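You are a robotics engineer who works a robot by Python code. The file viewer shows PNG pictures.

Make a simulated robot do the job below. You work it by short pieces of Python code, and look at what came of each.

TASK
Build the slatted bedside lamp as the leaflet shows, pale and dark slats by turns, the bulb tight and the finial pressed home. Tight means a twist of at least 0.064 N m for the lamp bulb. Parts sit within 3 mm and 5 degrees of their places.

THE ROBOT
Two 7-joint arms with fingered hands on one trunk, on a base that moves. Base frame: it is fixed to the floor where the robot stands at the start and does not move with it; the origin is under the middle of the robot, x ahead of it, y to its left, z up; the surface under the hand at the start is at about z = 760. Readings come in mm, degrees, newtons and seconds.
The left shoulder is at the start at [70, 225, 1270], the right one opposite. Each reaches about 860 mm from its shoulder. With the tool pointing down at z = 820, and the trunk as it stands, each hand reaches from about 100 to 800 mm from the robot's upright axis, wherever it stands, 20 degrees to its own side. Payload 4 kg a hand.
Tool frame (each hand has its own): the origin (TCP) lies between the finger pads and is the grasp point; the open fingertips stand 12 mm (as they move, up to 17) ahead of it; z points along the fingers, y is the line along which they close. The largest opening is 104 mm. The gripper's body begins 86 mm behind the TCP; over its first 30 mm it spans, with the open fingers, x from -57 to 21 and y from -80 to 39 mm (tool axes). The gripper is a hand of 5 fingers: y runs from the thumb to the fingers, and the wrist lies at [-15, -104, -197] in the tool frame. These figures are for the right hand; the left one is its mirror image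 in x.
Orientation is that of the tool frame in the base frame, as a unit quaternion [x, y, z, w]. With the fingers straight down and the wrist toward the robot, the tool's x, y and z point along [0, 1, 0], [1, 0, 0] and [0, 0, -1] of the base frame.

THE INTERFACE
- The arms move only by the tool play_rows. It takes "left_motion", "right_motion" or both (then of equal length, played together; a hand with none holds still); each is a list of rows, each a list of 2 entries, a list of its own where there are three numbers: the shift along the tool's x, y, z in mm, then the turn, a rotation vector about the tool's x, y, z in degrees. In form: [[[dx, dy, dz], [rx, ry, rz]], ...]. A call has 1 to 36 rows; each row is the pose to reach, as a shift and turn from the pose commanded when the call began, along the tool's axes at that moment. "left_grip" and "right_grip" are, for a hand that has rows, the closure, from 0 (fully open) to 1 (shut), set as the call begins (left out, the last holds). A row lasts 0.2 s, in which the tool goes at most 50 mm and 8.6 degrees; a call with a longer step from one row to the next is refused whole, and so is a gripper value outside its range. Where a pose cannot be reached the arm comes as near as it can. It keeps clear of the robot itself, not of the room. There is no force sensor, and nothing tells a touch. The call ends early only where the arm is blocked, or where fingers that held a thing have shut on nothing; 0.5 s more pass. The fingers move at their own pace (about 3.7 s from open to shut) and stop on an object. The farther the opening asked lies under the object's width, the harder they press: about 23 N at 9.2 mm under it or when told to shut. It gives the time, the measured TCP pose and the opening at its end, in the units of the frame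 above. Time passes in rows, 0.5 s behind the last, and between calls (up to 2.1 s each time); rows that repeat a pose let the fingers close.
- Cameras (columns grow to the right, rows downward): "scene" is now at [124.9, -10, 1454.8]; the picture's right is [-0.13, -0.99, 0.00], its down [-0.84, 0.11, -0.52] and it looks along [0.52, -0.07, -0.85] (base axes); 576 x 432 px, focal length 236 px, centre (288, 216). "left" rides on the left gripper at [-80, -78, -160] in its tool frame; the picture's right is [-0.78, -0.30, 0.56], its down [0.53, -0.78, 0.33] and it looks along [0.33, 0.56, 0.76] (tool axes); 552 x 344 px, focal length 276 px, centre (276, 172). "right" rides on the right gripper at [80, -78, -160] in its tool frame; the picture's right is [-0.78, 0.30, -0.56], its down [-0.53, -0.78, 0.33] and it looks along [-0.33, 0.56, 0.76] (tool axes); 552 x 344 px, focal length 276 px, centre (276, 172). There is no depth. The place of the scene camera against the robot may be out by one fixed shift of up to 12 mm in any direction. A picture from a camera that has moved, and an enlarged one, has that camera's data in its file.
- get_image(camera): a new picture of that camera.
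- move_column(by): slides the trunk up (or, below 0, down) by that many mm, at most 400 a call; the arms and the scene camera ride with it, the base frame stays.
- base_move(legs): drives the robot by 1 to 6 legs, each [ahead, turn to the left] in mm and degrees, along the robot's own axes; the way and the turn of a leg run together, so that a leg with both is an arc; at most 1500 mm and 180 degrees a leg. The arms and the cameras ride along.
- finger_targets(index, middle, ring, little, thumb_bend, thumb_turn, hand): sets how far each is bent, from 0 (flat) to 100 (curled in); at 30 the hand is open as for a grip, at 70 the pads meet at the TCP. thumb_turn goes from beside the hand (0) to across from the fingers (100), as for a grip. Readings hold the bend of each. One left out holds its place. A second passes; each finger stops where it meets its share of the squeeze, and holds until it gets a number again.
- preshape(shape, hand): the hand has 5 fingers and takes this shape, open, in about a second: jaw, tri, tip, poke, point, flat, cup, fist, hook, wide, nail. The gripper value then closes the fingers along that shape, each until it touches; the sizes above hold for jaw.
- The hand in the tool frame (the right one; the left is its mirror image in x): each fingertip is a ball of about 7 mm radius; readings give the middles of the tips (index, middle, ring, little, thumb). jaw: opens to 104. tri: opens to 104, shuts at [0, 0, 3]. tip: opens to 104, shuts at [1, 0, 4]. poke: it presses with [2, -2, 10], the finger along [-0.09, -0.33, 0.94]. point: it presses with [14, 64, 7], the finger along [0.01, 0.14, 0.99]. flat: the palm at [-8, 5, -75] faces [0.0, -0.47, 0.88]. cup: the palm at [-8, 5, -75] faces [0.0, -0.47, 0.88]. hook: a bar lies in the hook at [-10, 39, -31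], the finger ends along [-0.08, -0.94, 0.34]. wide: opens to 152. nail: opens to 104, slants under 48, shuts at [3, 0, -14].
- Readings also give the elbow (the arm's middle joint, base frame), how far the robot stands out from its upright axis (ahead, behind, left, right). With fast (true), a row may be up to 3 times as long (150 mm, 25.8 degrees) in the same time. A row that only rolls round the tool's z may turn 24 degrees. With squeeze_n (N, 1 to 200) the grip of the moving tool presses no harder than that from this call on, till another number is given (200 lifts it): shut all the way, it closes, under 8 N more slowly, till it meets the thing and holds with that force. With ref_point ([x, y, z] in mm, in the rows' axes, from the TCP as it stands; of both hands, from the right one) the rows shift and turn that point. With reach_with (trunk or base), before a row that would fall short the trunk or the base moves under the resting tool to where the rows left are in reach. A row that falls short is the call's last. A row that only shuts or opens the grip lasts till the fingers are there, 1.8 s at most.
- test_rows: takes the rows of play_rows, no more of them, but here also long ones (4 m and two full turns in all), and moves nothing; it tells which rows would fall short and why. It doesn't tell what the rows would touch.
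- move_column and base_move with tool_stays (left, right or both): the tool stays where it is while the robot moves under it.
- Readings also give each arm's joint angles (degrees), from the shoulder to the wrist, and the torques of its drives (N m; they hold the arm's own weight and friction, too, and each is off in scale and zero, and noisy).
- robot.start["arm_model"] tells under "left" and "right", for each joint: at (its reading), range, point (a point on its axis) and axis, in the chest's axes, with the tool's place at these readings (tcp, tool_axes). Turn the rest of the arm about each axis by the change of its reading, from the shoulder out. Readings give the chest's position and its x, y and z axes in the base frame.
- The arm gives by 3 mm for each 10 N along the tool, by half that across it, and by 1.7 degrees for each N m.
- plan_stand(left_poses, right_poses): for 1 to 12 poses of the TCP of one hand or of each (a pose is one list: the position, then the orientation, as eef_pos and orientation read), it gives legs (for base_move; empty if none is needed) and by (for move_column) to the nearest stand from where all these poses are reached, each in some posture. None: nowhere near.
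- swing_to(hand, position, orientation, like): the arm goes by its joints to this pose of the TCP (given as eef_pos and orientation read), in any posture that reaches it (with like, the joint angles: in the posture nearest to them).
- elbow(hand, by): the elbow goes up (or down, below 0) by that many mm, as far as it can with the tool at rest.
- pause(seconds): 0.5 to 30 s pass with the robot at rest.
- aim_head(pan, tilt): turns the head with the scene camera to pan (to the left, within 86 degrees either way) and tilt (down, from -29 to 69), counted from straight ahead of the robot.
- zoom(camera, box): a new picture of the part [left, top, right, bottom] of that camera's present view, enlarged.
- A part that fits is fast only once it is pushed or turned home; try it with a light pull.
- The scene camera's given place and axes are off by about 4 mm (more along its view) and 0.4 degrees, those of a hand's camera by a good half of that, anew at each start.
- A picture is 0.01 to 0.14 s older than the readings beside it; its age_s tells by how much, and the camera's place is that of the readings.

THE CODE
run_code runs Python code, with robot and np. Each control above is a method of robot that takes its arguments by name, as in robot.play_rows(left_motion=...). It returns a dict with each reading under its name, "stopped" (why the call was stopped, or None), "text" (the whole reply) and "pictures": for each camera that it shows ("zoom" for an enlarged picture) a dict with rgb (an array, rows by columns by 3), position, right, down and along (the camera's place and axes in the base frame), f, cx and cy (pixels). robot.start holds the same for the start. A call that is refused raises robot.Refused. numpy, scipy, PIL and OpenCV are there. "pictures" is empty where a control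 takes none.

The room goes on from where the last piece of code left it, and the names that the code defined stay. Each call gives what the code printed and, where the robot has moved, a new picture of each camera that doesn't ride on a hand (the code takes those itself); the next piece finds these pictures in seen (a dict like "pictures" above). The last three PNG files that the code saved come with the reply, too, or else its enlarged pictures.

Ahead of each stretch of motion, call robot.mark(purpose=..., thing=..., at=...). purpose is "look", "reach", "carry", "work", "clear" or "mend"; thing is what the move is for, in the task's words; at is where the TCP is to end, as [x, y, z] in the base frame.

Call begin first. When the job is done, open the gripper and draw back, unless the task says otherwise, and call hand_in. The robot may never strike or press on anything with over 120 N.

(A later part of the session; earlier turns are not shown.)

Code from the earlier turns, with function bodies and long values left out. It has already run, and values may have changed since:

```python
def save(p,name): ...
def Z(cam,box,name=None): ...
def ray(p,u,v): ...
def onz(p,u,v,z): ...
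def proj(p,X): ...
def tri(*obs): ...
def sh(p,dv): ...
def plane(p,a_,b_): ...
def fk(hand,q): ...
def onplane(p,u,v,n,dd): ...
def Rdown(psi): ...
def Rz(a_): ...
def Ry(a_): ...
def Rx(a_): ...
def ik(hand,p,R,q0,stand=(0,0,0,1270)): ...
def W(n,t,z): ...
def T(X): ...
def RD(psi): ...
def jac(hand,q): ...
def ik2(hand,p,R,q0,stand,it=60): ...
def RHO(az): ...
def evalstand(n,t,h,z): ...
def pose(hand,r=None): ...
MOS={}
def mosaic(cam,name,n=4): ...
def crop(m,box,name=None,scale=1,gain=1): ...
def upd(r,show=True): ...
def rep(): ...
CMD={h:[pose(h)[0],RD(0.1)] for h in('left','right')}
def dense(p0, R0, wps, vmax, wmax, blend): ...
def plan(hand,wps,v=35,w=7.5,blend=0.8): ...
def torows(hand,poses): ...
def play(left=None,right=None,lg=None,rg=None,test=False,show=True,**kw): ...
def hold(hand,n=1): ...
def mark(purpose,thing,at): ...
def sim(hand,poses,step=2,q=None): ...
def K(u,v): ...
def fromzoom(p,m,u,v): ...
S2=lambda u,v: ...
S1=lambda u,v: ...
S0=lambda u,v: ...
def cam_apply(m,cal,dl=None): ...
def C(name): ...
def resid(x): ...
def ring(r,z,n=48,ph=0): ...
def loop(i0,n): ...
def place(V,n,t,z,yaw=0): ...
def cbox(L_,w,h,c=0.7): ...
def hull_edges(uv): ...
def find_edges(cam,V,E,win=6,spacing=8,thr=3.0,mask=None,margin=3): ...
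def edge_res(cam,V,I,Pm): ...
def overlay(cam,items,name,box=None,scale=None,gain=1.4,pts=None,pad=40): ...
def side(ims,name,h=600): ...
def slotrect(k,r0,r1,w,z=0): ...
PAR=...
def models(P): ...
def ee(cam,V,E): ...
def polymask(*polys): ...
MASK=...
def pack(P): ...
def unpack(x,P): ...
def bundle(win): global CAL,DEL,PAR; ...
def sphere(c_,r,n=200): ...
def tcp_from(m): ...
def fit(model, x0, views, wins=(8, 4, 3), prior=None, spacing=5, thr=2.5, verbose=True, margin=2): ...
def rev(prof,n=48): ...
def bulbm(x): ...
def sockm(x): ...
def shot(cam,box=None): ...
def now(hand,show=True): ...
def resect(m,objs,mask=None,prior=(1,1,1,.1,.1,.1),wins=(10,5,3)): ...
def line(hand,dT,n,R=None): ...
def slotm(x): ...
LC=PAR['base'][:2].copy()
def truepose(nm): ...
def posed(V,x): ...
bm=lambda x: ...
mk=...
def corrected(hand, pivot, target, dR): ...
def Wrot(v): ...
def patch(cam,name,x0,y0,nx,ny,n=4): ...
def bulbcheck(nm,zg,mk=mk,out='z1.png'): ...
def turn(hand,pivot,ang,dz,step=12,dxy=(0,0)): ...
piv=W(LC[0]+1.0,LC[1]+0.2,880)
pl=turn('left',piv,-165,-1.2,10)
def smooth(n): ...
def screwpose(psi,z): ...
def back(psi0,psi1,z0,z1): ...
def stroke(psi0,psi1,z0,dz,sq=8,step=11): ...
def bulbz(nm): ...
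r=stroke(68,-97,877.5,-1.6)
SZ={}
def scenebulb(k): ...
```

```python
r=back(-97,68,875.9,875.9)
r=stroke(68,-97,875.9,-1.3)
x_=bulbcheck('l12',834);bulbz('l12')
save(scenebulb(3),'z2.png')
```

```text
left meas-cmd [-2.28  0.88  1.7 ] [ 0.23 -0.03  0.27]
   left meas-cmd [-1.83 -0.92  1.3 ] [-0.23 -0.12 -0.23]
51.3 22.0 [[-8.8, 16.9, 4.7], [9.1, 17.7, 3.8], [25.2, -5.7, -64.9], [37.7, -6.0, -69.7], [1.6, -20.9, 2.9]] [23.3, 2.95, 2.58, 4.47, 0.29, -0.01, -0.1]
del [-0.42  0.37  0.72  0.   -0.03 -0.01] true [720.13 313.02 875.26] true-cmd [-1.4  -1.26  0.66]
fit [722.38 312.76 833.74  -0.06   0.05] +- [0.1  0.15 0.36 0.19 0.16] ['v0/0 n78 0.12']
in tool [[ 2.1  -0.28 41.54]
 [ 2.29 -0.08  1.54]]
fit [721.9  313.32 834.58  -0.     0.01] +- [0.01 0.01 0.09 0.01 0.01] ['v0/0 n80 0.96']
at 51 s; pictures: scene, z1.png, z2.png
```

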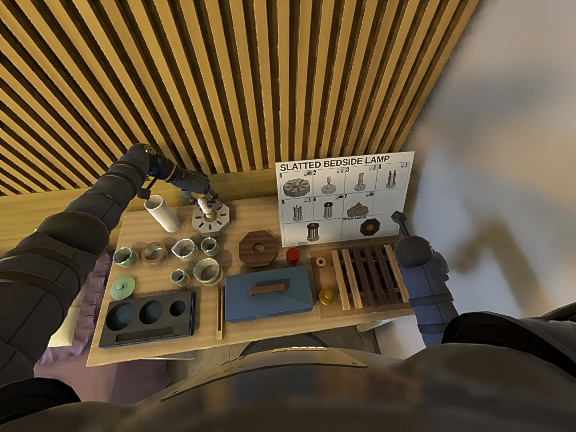

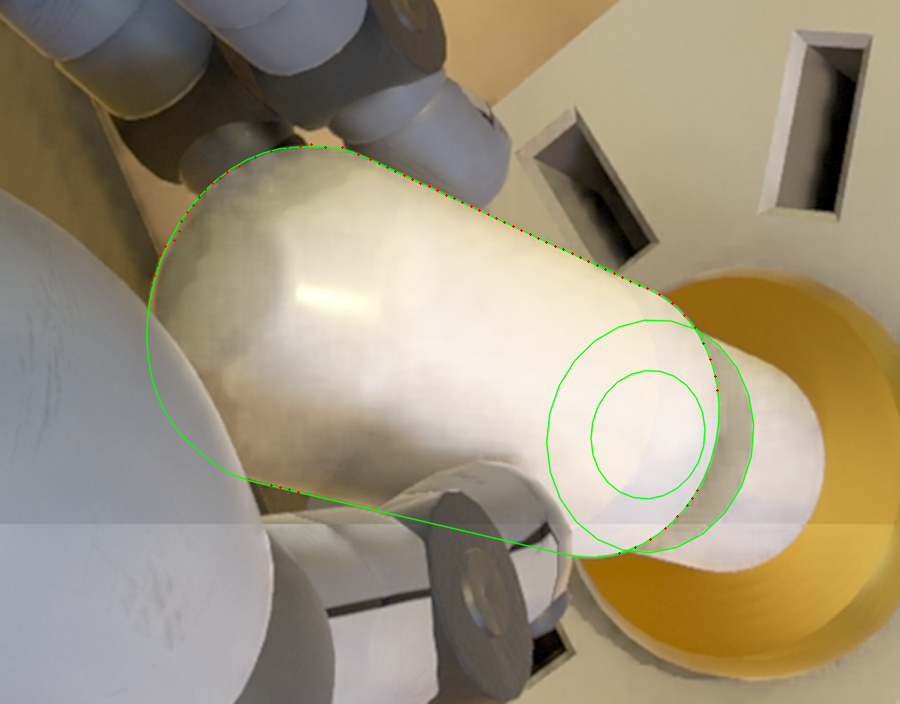

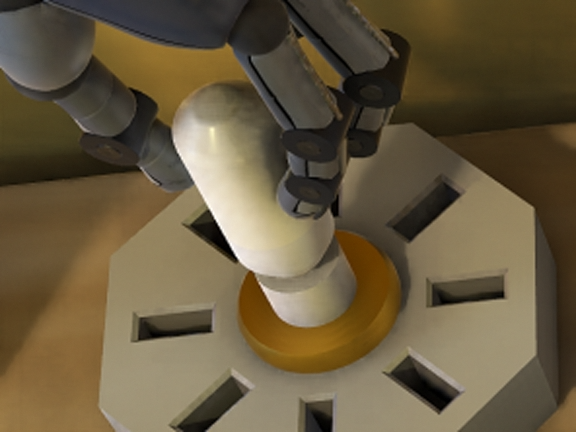

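```python
r=back(-97,68,874.6,874.6)
x_=bulbcheck('l13',833.5);bulbz('l13')
r=stroke(68,-15,874.6,-0.6)
x_=bulbcheck('l14',833);bulbz('l14')
save(scenebulb(3.5),'z2.png')
side([crop(MOS[n],[950,650,1350,1100])['rgb'] for n in('l8','l11','l12','l14')],'z3.png',450)
```

```text
left meas-cmd [-2.08 -1.31 -1.3 ] [-0.1   0.13  0.15]
del [ 0.87 -0.52  0.07  0.02  0.03 -0.02] true [723.58 312.45 874.57] true-cmd [-0.7  -0.94 -0.03]
fit [721.42 314.28 833.08   0.1   -0.02] +- [0.07 0.15 0.33 0.2  0.12] ['v0/0 n84 0.39']
in tool [[ 2.67  0.94 41.49]
 [ 2.67  0.83  1.49]]
fit [721.88 313.31 834.18   0.    -0.  ] +- [0.01 0.01 0.08 0.01 0.01] ['v0/0 n82 1.02']
   left meas-cmd [-3.51 -0.91 -0.5 ] [0.09 0.08 0.02]
59.5 20.6 [[-9.1, 16.9, 4.2], [9.6, 18.1, 4.1], [25.6, -4.4, -65.0], [37.0, -5.3, -71.7], [-0.3, -21.1, 3.6]] [18.75, 2.22, 4.99, 8.45, 0.01, 1.1, 0.01]
del [ 0.39  0.13 -1.   -0.04  0.02  0.01] true [721.73 311.53 874.03] true-cmd [-1.3  -1.1   0.03]
fit [722.62 313.76 832.93   0.18  -0.37] +- [0.16 0.08 0.36 0.13 0.2 ] ['v0/0 n79 0.15']
in tool [[ 2.35  0.2  41.1 ]
 [ 2.19  0.07  1.1 ]]
fit [721.88 313.32 833.52  -0.    -0.  ] +- [0.01 0.01 0.08 0.01 0.01] ['v0/0 n80 0.65']
at 60 s; pictures: scene, z1.png, z2.png, z3.png
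```

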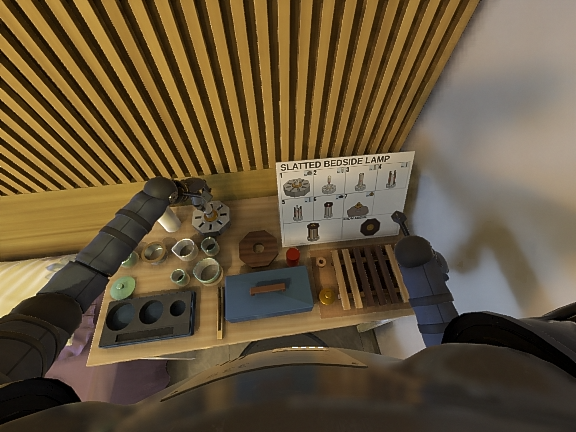

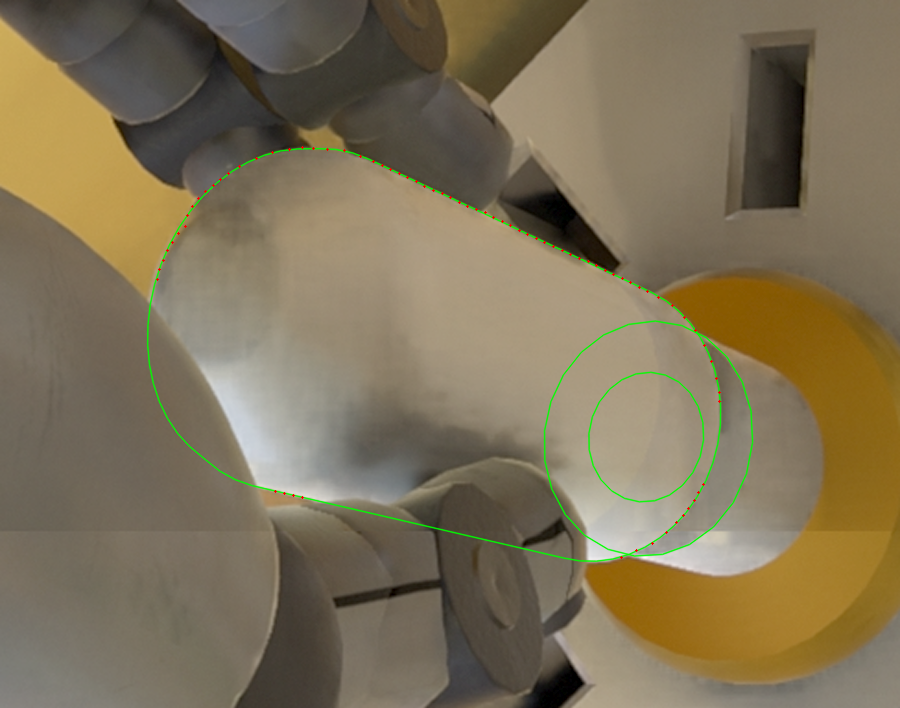

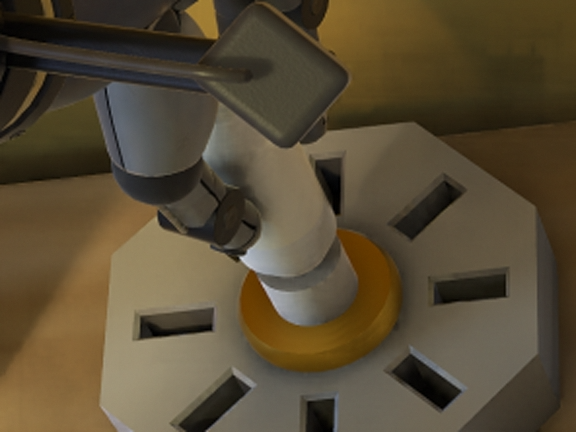

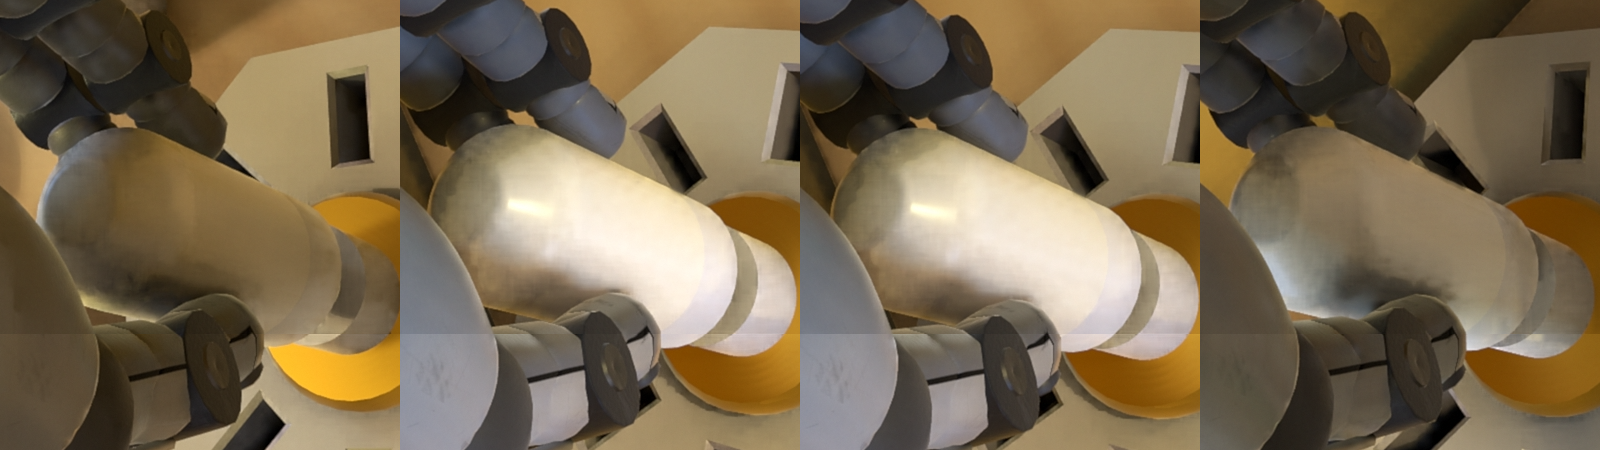

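```python
def goon(psi0,psi1,z0,dz,step=10):
    n=int(abs(psi1-psi0)/step)+3
    pl=[screwpose(psi0+(psi1-psi0)*k,z0+dz*k) for k in smooth(n)]
    mark('work','lamp bulb',pl[-1][0]);r=play(left=pl,show=False);print(r['t'],r['left_grip_width'],r['left_fingertips'],r['left_joint torques']);return r
r=goon(-15,-97,874.0,-0.6)
x_=bulbcheck('l15',832.5);bulbz('l15')
save(scenebulb(4),'z2.png')
side([crop(MOS[n],[950,650,1350,1100])['rgb'] for n in('l11','l12','l14','l15')],'z3.png',450)
```

```text
left meas-cmd [-2.37 -0.69  0.1 ] [-0.23 -0.    0.11]
62.2 20.5 [[-9.1, 16.9, 4.2], [9.6, 18.1, 4.1], [25.6, -4.4, -65.0], [37.0, -5.3, -71.7], [-0.3, -21.1, 3.6]] [23.36, 1.77, 2.66, 5.69, 0.8, -0.61, 0.01]
del [-0.25 -0.82  0.    0.02 -0.02  0.  ] true [719.72 313.25 873.51] true-cmd [-1.82 -1.03  0.11]
fit [722.15 313.2  833.62  -0.71  -0.28] +- [0.2  0.29 0.79 0.38 0.24] ['v0/0 n79 0.12']
in tool [[ 2.38 -0.51 39.89]
 [ 2.17 -0.71 -0.11]]
fit [721.9  313.32 833.33  -0.01   0.01] +- [0.01 0.01 0.09 0.01 0.01] ['v0/0 n79 1.22']
at 62 s; pictures: scene, z1.png, z2.png, z3.png
```

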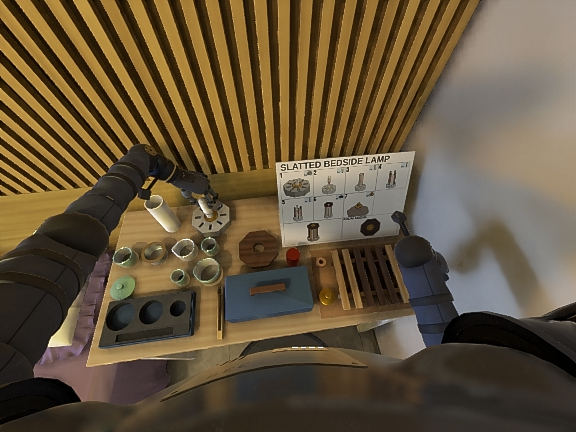

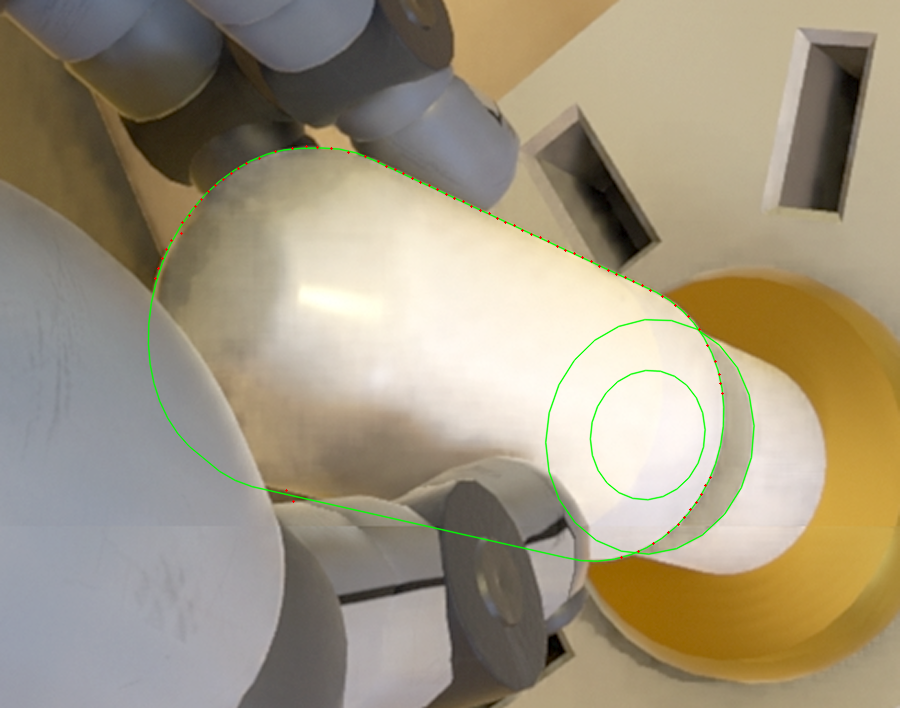

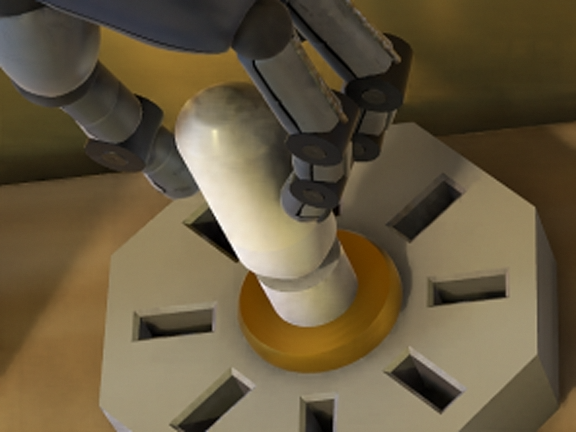

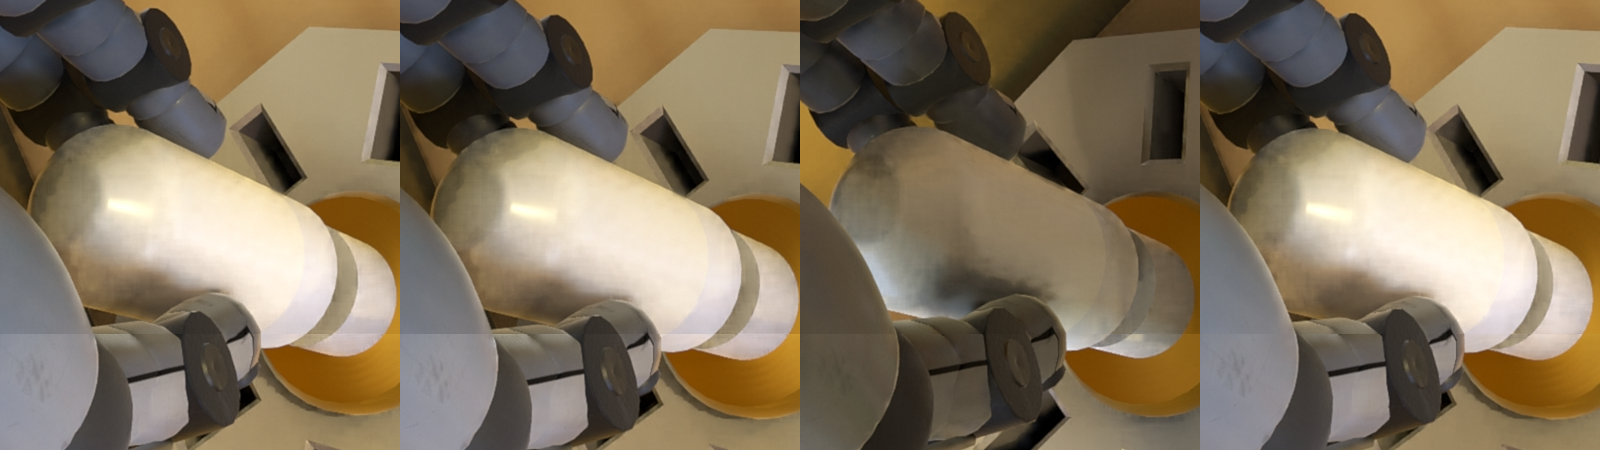

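```python
r=back(-97,68,873.4,873.4)
x_=bulbcheck('l16',832);bulbz('l16')
r=stroke(68,-15,873.4,-0.5)
x_=bulbcheck('l17',832);bulbz('l17')
save(scenebulb(4.5),'z2.png')
side([crop(MOS[n],[950,650,1350,1100])['rgb'] for n in('l14','l15','l17')],'z3.png',450)
```

```text
left meas-cmd [-1.85 -0.77  2.  ] [-0.03 -0.23  0.15]
del [ 0.46 -1.22 -0.54  0.06  0.01 -0.01] true [723.61 312.83 874.94] true-cmd [-0.67 -0.56  1.54]
fit [721.48 314.19 832.13   0.02  -0.1 ] +- [0.07 0.16 0.35 0.21 0.12] ['v0/0 n78 0.37']
in tool [[ 2.64  0.37 42.79]
 [ 2.55  0.43  2.79]]
fit [721.88 313.31 833.16   0.    -0.  ] +- [0.01 0.01 0.08 0.01 0.01] ['v0/0 n77 1.08']
   left meas-cmd [-2.07 -1.12  1.4 ] [-0.16  0.01  0.02]
70.3 23.8 [[-9.4, 17.3, 4.0], [8.5, 18.0, 3.7], [25.7, -4.9, -66.3], [37.0, -6.4, -70.2], [0.1, -19.9, 1.8]] [17.09, 4.06, 4.51, 7.05, 0.1, 0.49, -0.05]
del [ 0.46 -0.38 -0.29 -0.01  0.01 -0.01] true [721.19 311.49 874.06] true-cmd [-1.85 -1.14  1.16]
fit [722.69 313.83 831.53  -0.    -0.19] +- [0.15 0.08 0.34 0.13 0.19] ['v0/0 n80 0.15']
in tool [[ 2.79  0.83 42.51]
 [ 2.63  0.72  2.51]]
fit [721.88 313.32 832.33  -0.01  -0.  ] +- [0.01 0.01 0.09 0.01 0.01] ['v0/0 n80 1.09']
at 70 s; pictures: scene, z1.png, z2.png, z3.png
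```

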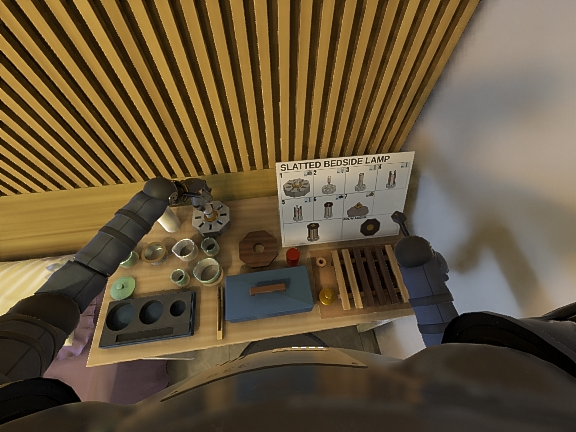

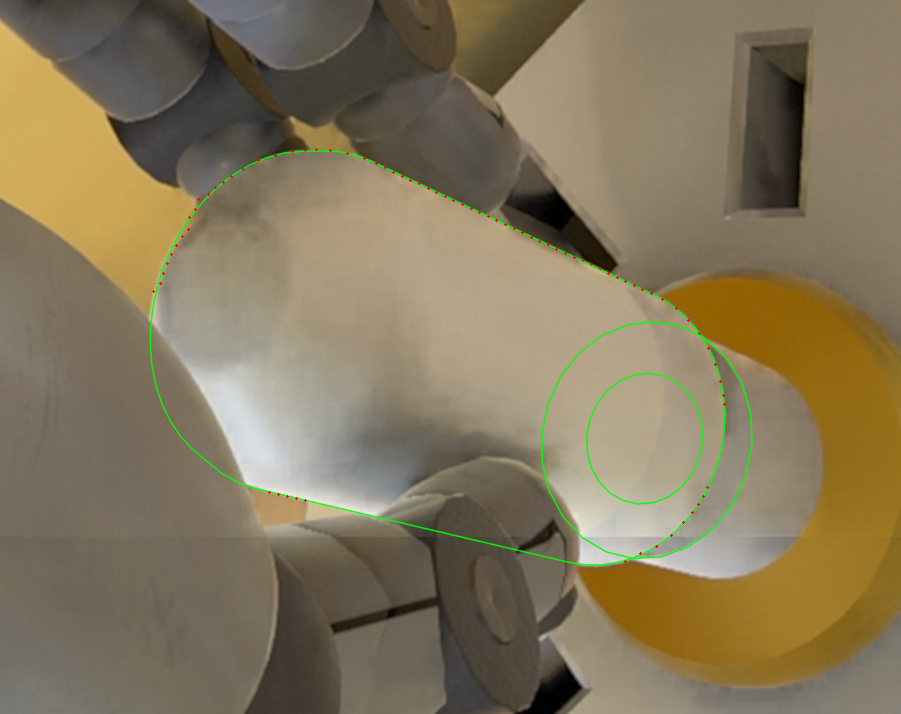

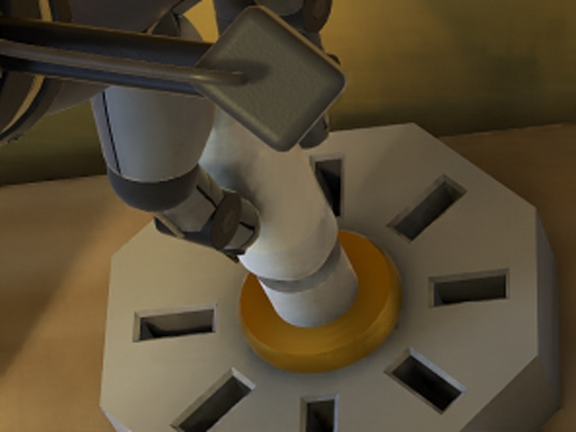

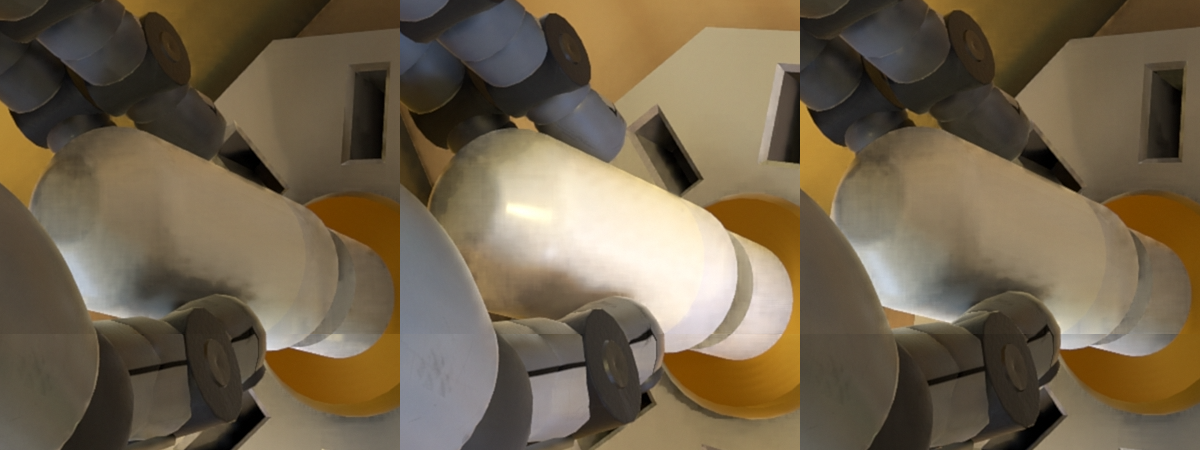

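```python
r=goon(-15,-97,872.9,-0.3)
x_=bulbcheck('l18',831.5);bulbz('l18')
save(scenebulb(5),'z2.png')
side([crop(MOS[n],[950,650,1350,1100])['rgb'] for n in('l15','l17','l18')],'z3.png',450)
```

```text
left meas-cmd [-1.14 -2.34  0.8 ] [-0.11 -0.12 -0.  ]
73.0 24.6 [[-8.2, 16.8, 3.8], [8.5, 18.0, 3.7], [25.7, -4.9, -66.3], [37.0, -6.4, -70.2], [-1.6, -21.5, 2.6]] [22.93, 1.53, 2.86, 5.51, 0.79, -0.11, -0.12]
del [ 0.37  0.72 -0.81 -0.01  0.02  0.01] true [719.92 312.8  873.23] true-cmd [-1.62 -1.47  0.63]
fit [722.4  312.66 831.06  -0.1    0.  ] +- [0.11 0.16 0.41 0.21 0.17] ['v0/0 n76 0.13']
in tool [[ 2.5  -0.31 42.17]
 [ 2.48 -0.23  2.17]]
fit [721.9  313.32 831.98  -0.     0.  ] +- [0.01 0.01 0.09 0.01 0.01] ['v0/0 n78 0.71']
at 73 s; pictures: scene, z1.png, z2.png, z3.png
```

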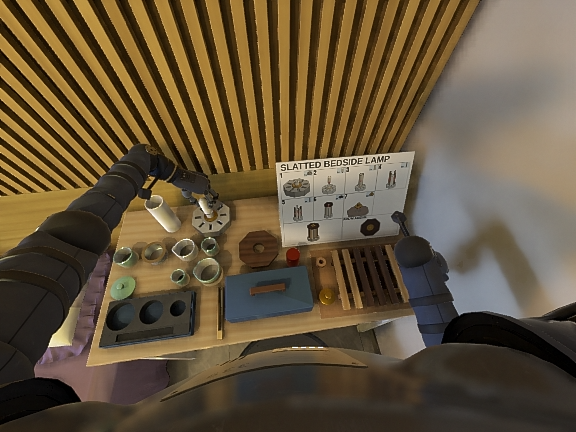

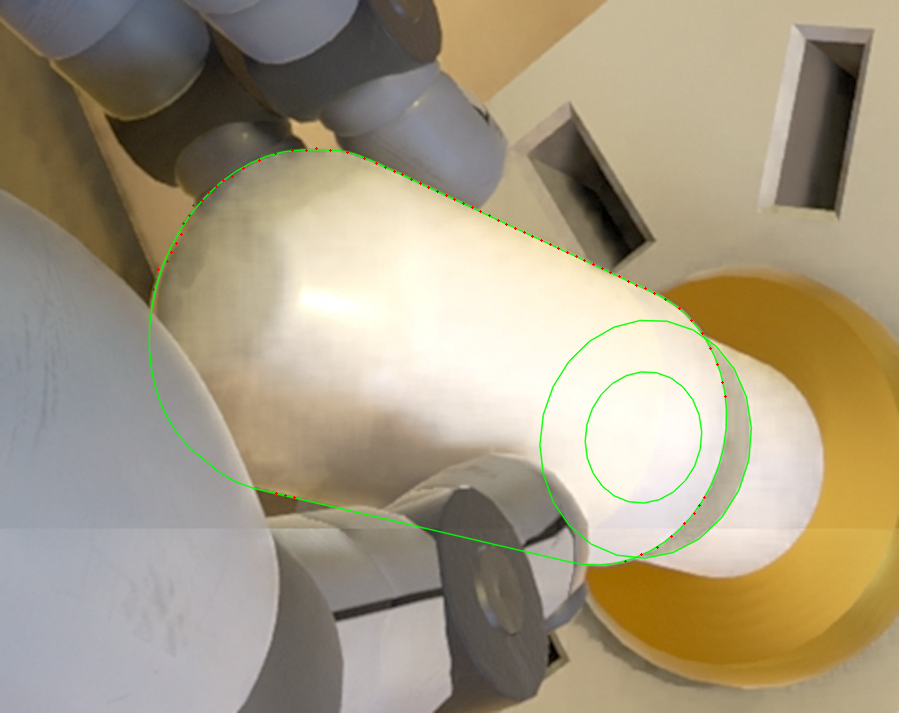

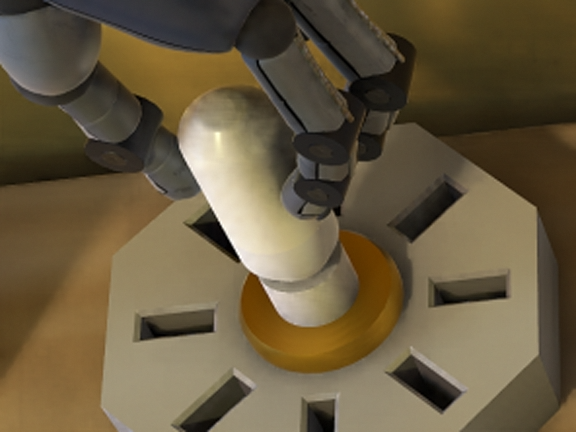

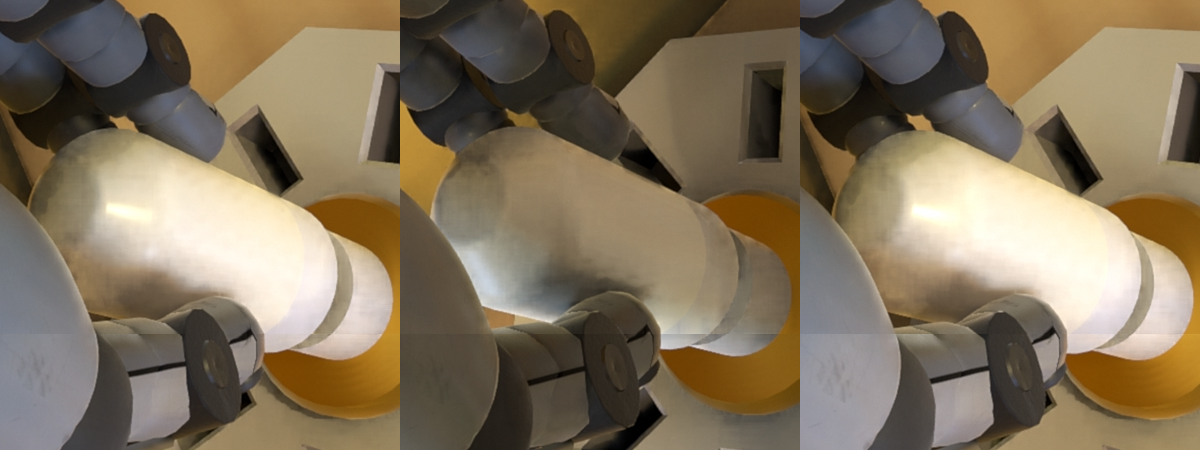

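```python
r=back(-97,68,872.6,872.2)
x_=bulbcheck('l19',831);bulbz('l19')
r=stroke(68,-15,872.2,-0.5)
x_=bulbcheck('l20',831);bulbz('l20')
save(scenebulb(5.5),'z2.png')
side([crop(MOS[n],[950,650,1350,1100])['rgb'] for n in('l14','l17','l20')],'z3.png',450)
```

```text
left meas-cmd [-2.14 -0.91  0.3 ] [-0.01 -0.11 -0.1 ]
del [ 1.17 -0.49  0.68  0.01  0.03 -0.04] true [722.26 312.94 873.4 ] true-cmd [-2.02 -0.45  1.2 ]
fit [721.39 314.3  830.52   0.06  -0.07] +- [0.07 0.16 0.34 0.21 0.12] ['v0/0 n83 0.55']
in tool [[ 1.41  0.89 42.88]
 [ 1.35  0.87  2.88]]
fit [721.88 313.31 831.65   0.    -0.  ] +- [0.01 0.01 0.08 0.01 0.01] ['v0/0 n84 1.38']
   left meas-cmd [-2.41  0.65  0.7 ] [ 0.16 -0.01  0.27]
81.3 25.4 [[-7.9, 19.2, 3.7], [8.9, 18.4, 4.5], [24.7, -4.6, -66.9], [37.1, -5.6, -70.5], [0.4, -20.0, 3.2]] [18.27, 1.6, 4.65, 8.23, 0.15, 1.01, 0.03]
del [ 0.46 -0.47 -0.93 -0.01  0.02 -0.03] true [721.29 312.3  872.61] true-cmd [-1.75 -0.33  0.91]
fit [722.6  313.7  830.47   0.28  -0.39] +- [0.14 0.07 0.29 0.13 0.17] ['v0/0 n84 0.14']
in tool [[ 1.57  0.92 42.15]
 [ 1.42  0.7   2.15]]
fit [721.89 313.31 831.23  -0.    -0.  ] +- [0.01 0.01 0.09 0.01 0.01] ['v0/0 n83 0.50']
at 81 s; pictures: scene, z1.png, z2.png, z3.png
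```

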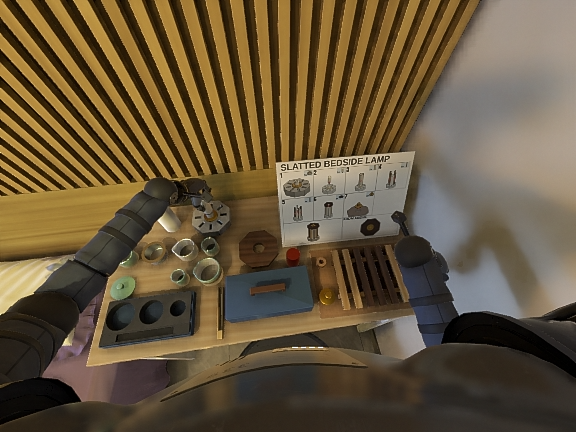

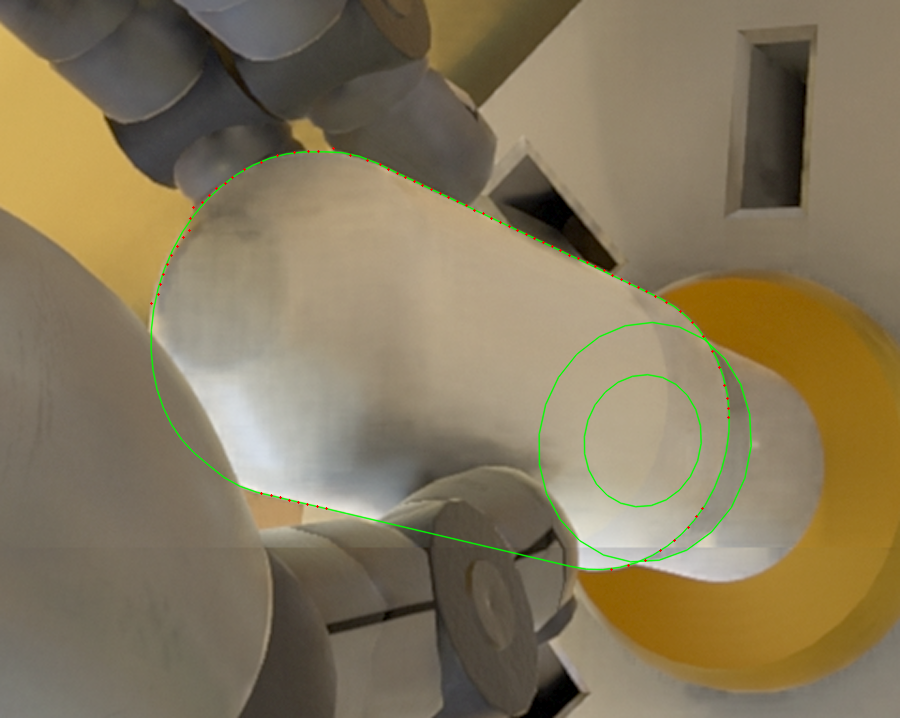

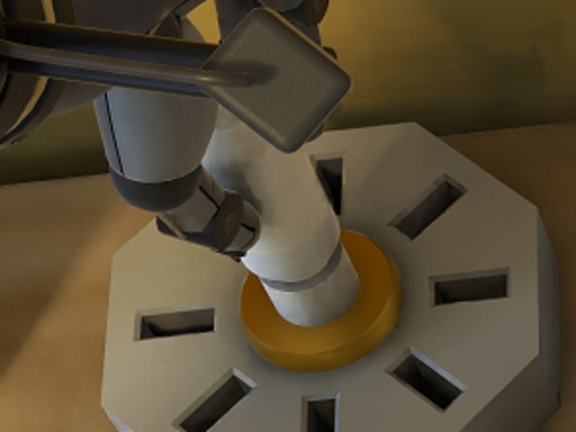

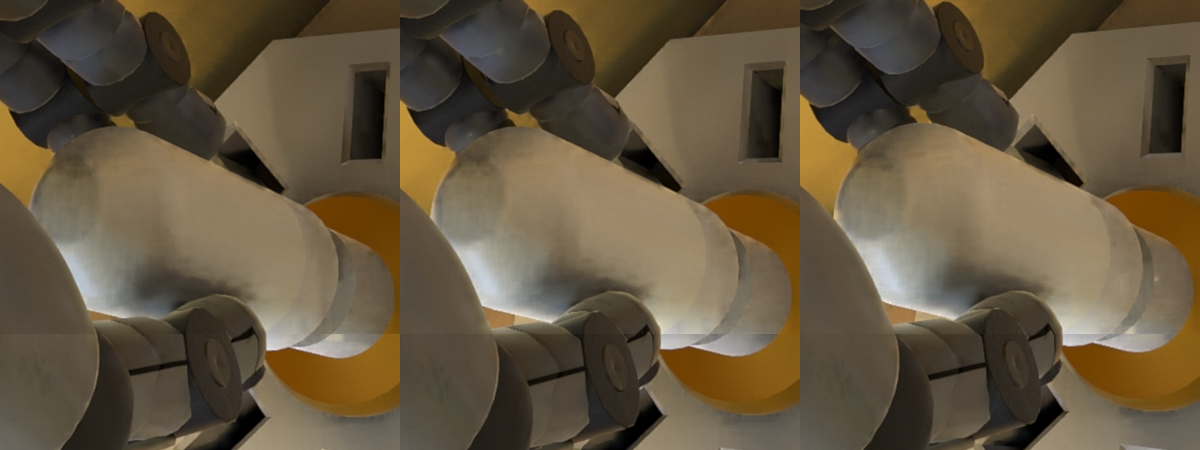

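```python
r=goon(-15,-97,871.7,-0.3)
x_=bulbcheck('l21',830.5);bulbz('l21')
save(scenebulb(6),'z2.png')
side([crop(MOS[n],[950,650,1350,1100])['rgb'] for n in('l18','l20','l21')],'z3.png',450)
```

```text
left meas-cmd [-1.7  -2.62  0.6 ] [-0.23  0.23 -0.  ]
83.8 25.7 [[-7.7, 18.5, 3.4], [8.7, 18.4, 4.2], [25.2, -3.8, -66.2], [37.1, -5.6, -70.5], [0.4, -20.0, 3.2]] [22.74, 0.64, 2.05, 4.82, 0.75, -0.95, 0.0]
del [ 0.37 -0.3   0.55  0.04  0.01 -0.02] true [719.92 313.49 871.95] true-cmd [-1.61 -0.78  0.55]
fit [722.34 312.79 829.99  -0.18  -0.13] +- [0.1  0.15 0.36 0.19 0.16] ['v0/0 n78 0.11']
in tool [[ 2.57  0.12 41.96]
 [ 2.38  0.28  1.96]]
fit [721.9  313.32 830.6   -0.     0.  ] +- [0.01 0.01 0.08 0.01 0.01] ['v0/0 n79 0.59']
at 84 s; pictures: scene, z1.png, z2.png, z3.png
```

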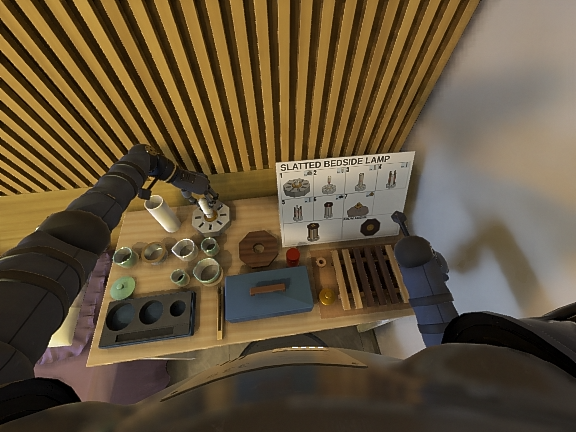

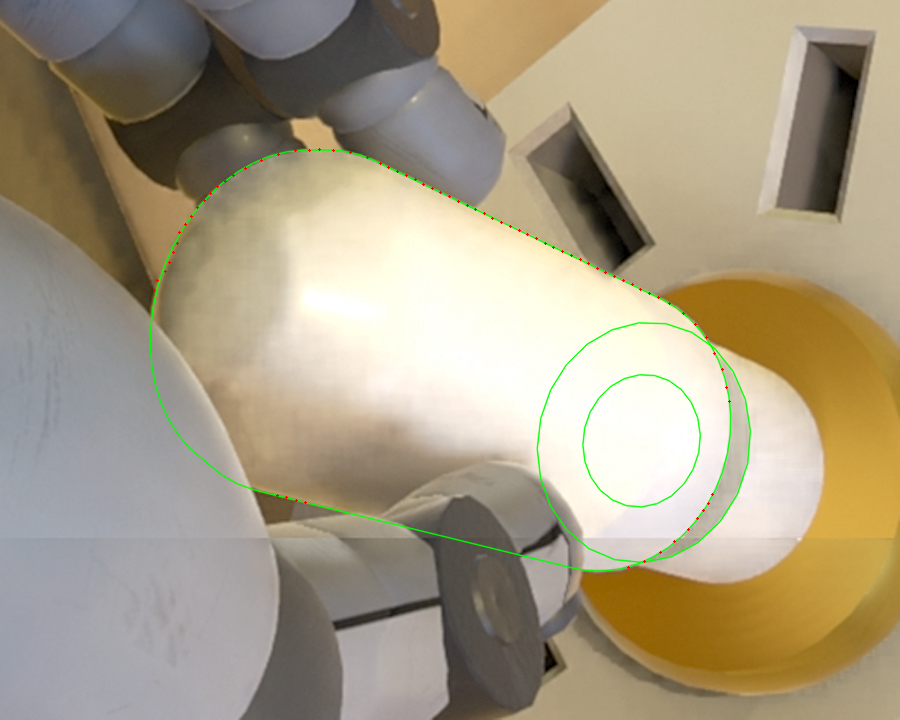

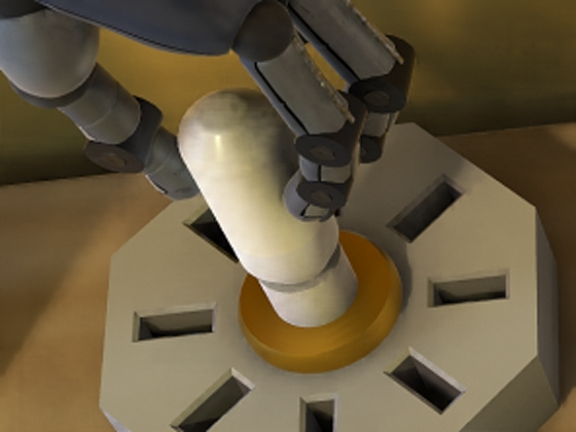

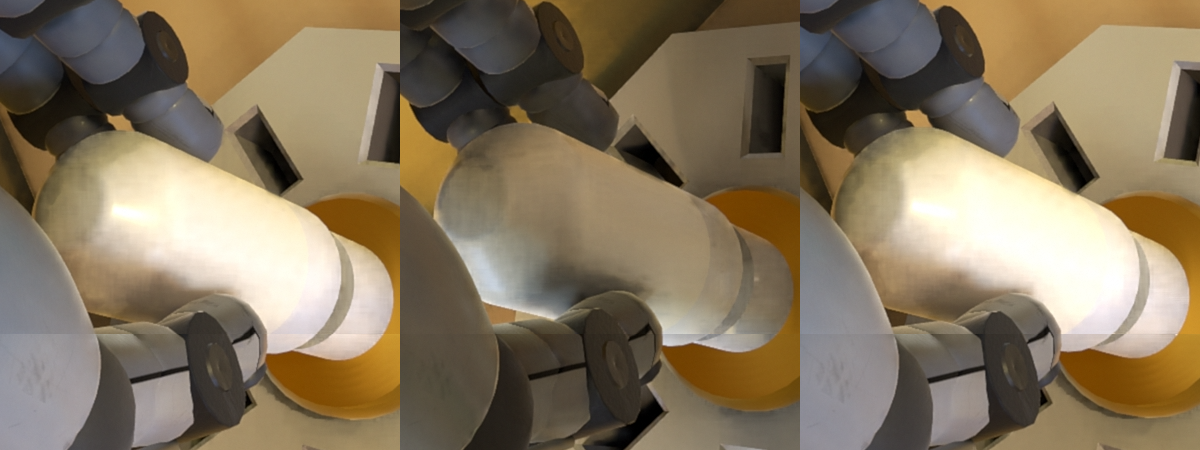

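```python
r=back(-97,68,871.4,871.0)
x_=bulbcheck('l22',830);bulbz('l22')
r=stroke(68,-97,871.0,-0.8,sq=9)
x_=bulbcheck('l23',829.5);bulbz('l23')
save(scenebulb(7),'z2.png')
side([crop(MOS[n],[950,650,1350,1100])['rgb'] for n in('l18','l21','l23')],'z3.png',450)
```

```text
left meas-cmd [-1.97 -1.4  -0.3 ] [-0.01 -0.11  0.15]
del [0.64 0.33 0.32 0.01 0.03 0.01] true [722.96 312.71 872.19] true-cmd [-1.32 -0.68  1.19]
fit [721.4  314.39 829.12  -0.02   0.01] +- [0.08 0.18 0.37 0.23 0.13] ['v0/0 n81 0.50']
in tool [[ 2.12  0.94 43.07]
 [ 2.08  1.    3.07]]
fit [721.88 313.31 830.85   0.    -0.  ] +- [0.01 0.01 0.08 0.01 0.01] ['v0/0 n82 0.95']
   left meas-cmd [-4.13  0.39  0.8 ] [-0.35  0.34  0.45]
93.6 22.5 [[-8.2, 14.0, 2.8], [9.0, 19.0, 2.5], [24.7, -3.4, -66.2], [36.9, -5.9, -71.2], [-4.3, -17.4, 3.1]] [26.67, -1.7, 3.31, 6.68, 1.17, 1.01, -0.4]
del [ 0.32 -0.37 -0.2   0.01  0.01 -0.02] true [717.6  314.92 870.56] true-cmd [-3.94  0.64  0.36]
fit [722.99 310.03 825.16  -1.44   0.85] +- [0.17 0.26 0.6  0.29 0.28] ['v0/0 n65 1.22']
in tool [[ 6.02  3.97 45.41]
 [ 6.39  3.14  5.42]]
fit [721.89 313.31 835.95   0.    -0.  ] +- [0.01 0.01 0.11 0.01 0.01] ['v0/0 n63 1.50']
at 94 s; pictures: scene, z1.png, z2.png, z3.png
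```

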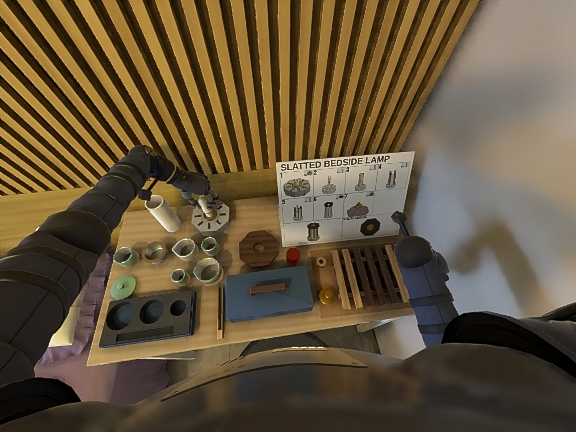

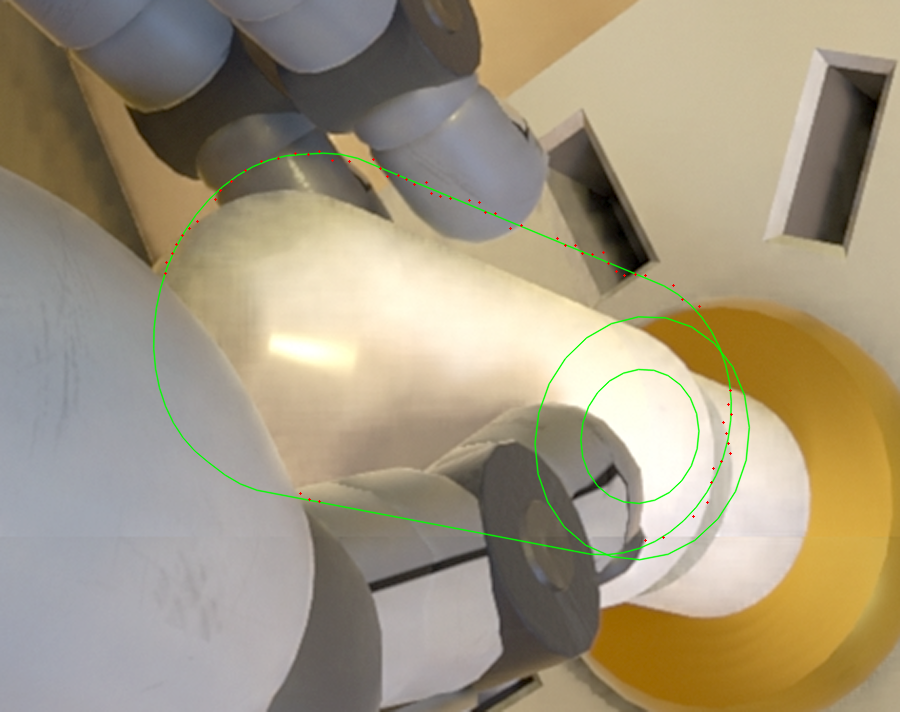

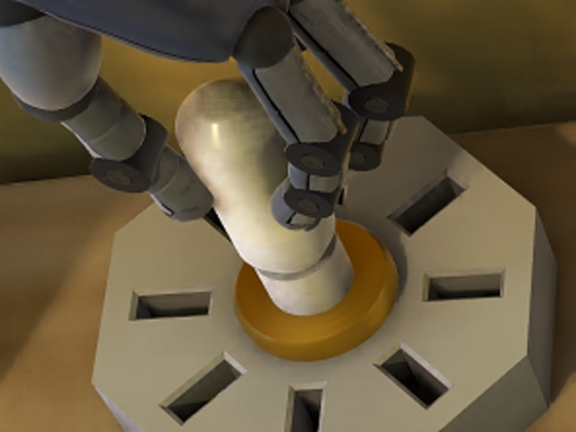

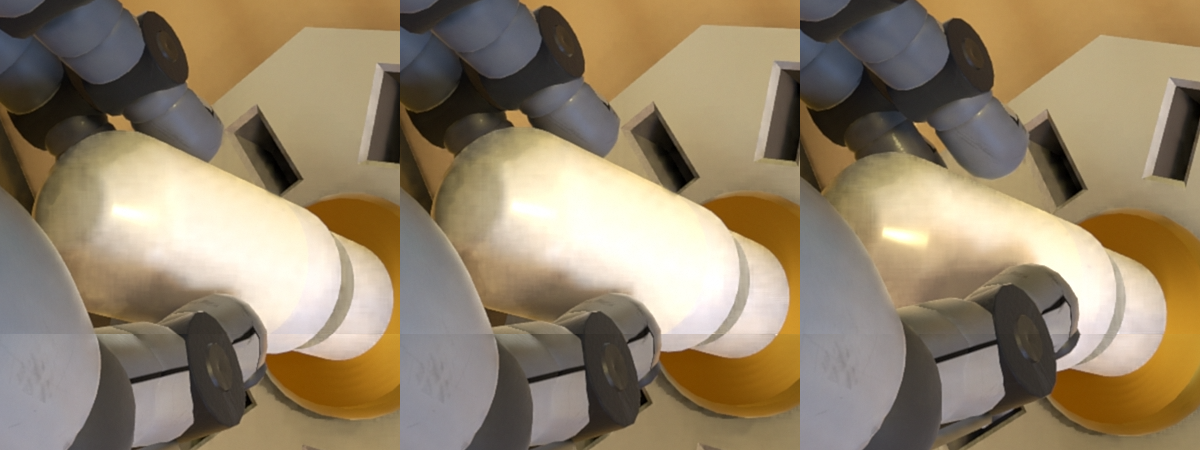

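```python
def tubem(x):
    V=place(np.vstack([ring(x[3],x[2],40),ring(x[3],x[5],40),ring(x[4],x[2],40)]),x[0],x[1],0)
    return [(V,'hull'),(V,loop(80,40))]
print(T(tri((C('s2'),*S1(116,248)),(C('l1'),*K(646,500)))[0]))
vs=[(C('l1'),None),(C('s2'),None)]
X=T(tri((C('s2'),*S1(116,248)),(C('l1'),*K(646,500)))[0])
xt,pts=fit(tubem,[X[0],X[1],X[2],28,25.5,759],vs,wins=(8,4,2))
side([overlay(v[0],tubem(xt),None,pad=25) for v in vs],'z1.png',500)
def collm(x):
    V=place(np.vstack([ring(x[0],0,40),ring(x[1],x[2],40)]),*PAR['base'][:3]);return [(V,'hull'),(V,loop(40,40))]
xc,_=fit(collm,[25,23,8],[(C('l1'),None),(C('s2'),None),(C('l0'),None),(C('s0'),None),(C('l6'),MASK['l6'])],wins=(5,3,2),thr=1.5)
```

```text
[721.11 459.62 910.84]
fit [719.73 459.59 911.89  28.34  25.28 759.67] +- [0.22 0.21 0.43 0.06 0.07 0.63] ['v0/0 n98 0.12', 'v0/1 n38 0.08', 'v1/0 n89 0.07', 'v1/1 n40 0.05']
fit [24.78 22.82  7.9 ] +- [0.03 0.02 0.08] ['v0/0 n42 0.19', 'v0/1 n40 0.12', 'v1/0 n41 0.22', 'v1/1 n39 0.34', 'v2/0 n40 0.22', 'v2/1 n37 0.52', 'v3/0 n40 0.11', 'v3/1 n38 0.31', 'v4/0 n89 0.39', 'v4/1 n71 0.12']
at 94 s; pictures: z1.png
```

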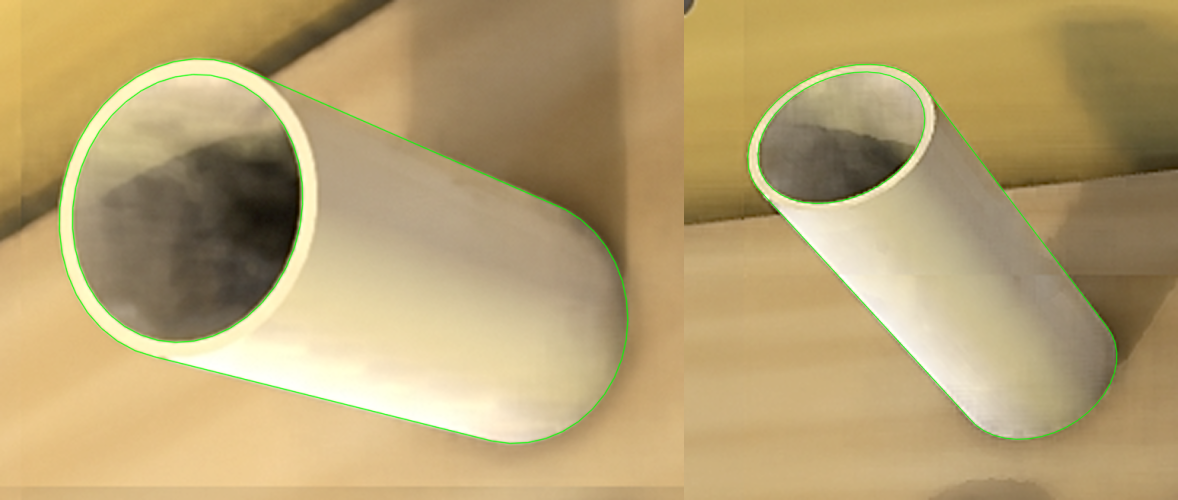

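```python
Rg=RD(-75);pgt=W(xt[0]+1.4,xt[1]+0.9,898)-Rg@np.array([1.0,0,0])
p0,R0=CMD['left']
pl=hold('left',3)+plan('left',[(p0+[0,0,55],R0,0.7),(W(720,385,950),RD(-85)),(pgt+[0,0,42],Rg)],v=28,blend=0.8)
print(play(left=pl,test=True))
mark('reach','white tube (diffuser)',pl[-1][0])
r=play(left=pl,lg=0.2);print(r['left_fingertips']);now('left')
mosaic('left','l24');patch('scene','s24',130,170,1,1)
overlay(C('l24'),tubem(xt),'z1.png',box=[800,0,2208,1376],scale=0.7);overlay(C('s24'),[models(PAR)['base']],'z2.png',pad=80);
```

```text
(14, 'every row is in reach\nleft fingertips at the last pose, as now bent (base frame): [[766.0, 344.0, 937.0], [785.0, 342.0, 937.0], [798.0, 366.0, 1006.0], [809.0, 370.0, 1011.0], [766.0, 375.0, 937.0]]')
t 97.9 stopped None chest [ 119.38  109.68 1349.5 ]
  left T [718.73 458.64 941.6 ] y [ 0.26 -0.97  0.  ] z [ 0. -0. -1.] w 84.0 q [ 50.  39. -42.  46.  92. -77. -85.] elbow [ 402.  530. 1190.]
  right T [ 409.92 -290.5   874.2 ] y [ 0. -1.  0.] z [-0. -0. -1.] w 28.5 q [-22.  12.   6. 120. -23. -98.  86.] elbow [  87. -191. 1044.]
   left meas-cmd [-1.44 -1.59  1.6 ] [-0.09 -0.13  0.04]
[[-8.6, 49.4, 4.3], [8.9, 48.9, 4.2], [25.0, -7.4, -54.8], [36.3, -7.2, -61.9], [0.2, -50.1, 2.0]]
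  now left [718.68 459.19 940.7 ] err [-1.48 -1.04  0.7 ] [-0.05 -0.21  0.02]
at 98 s; pictures: scene, z1.png, z2.png
```

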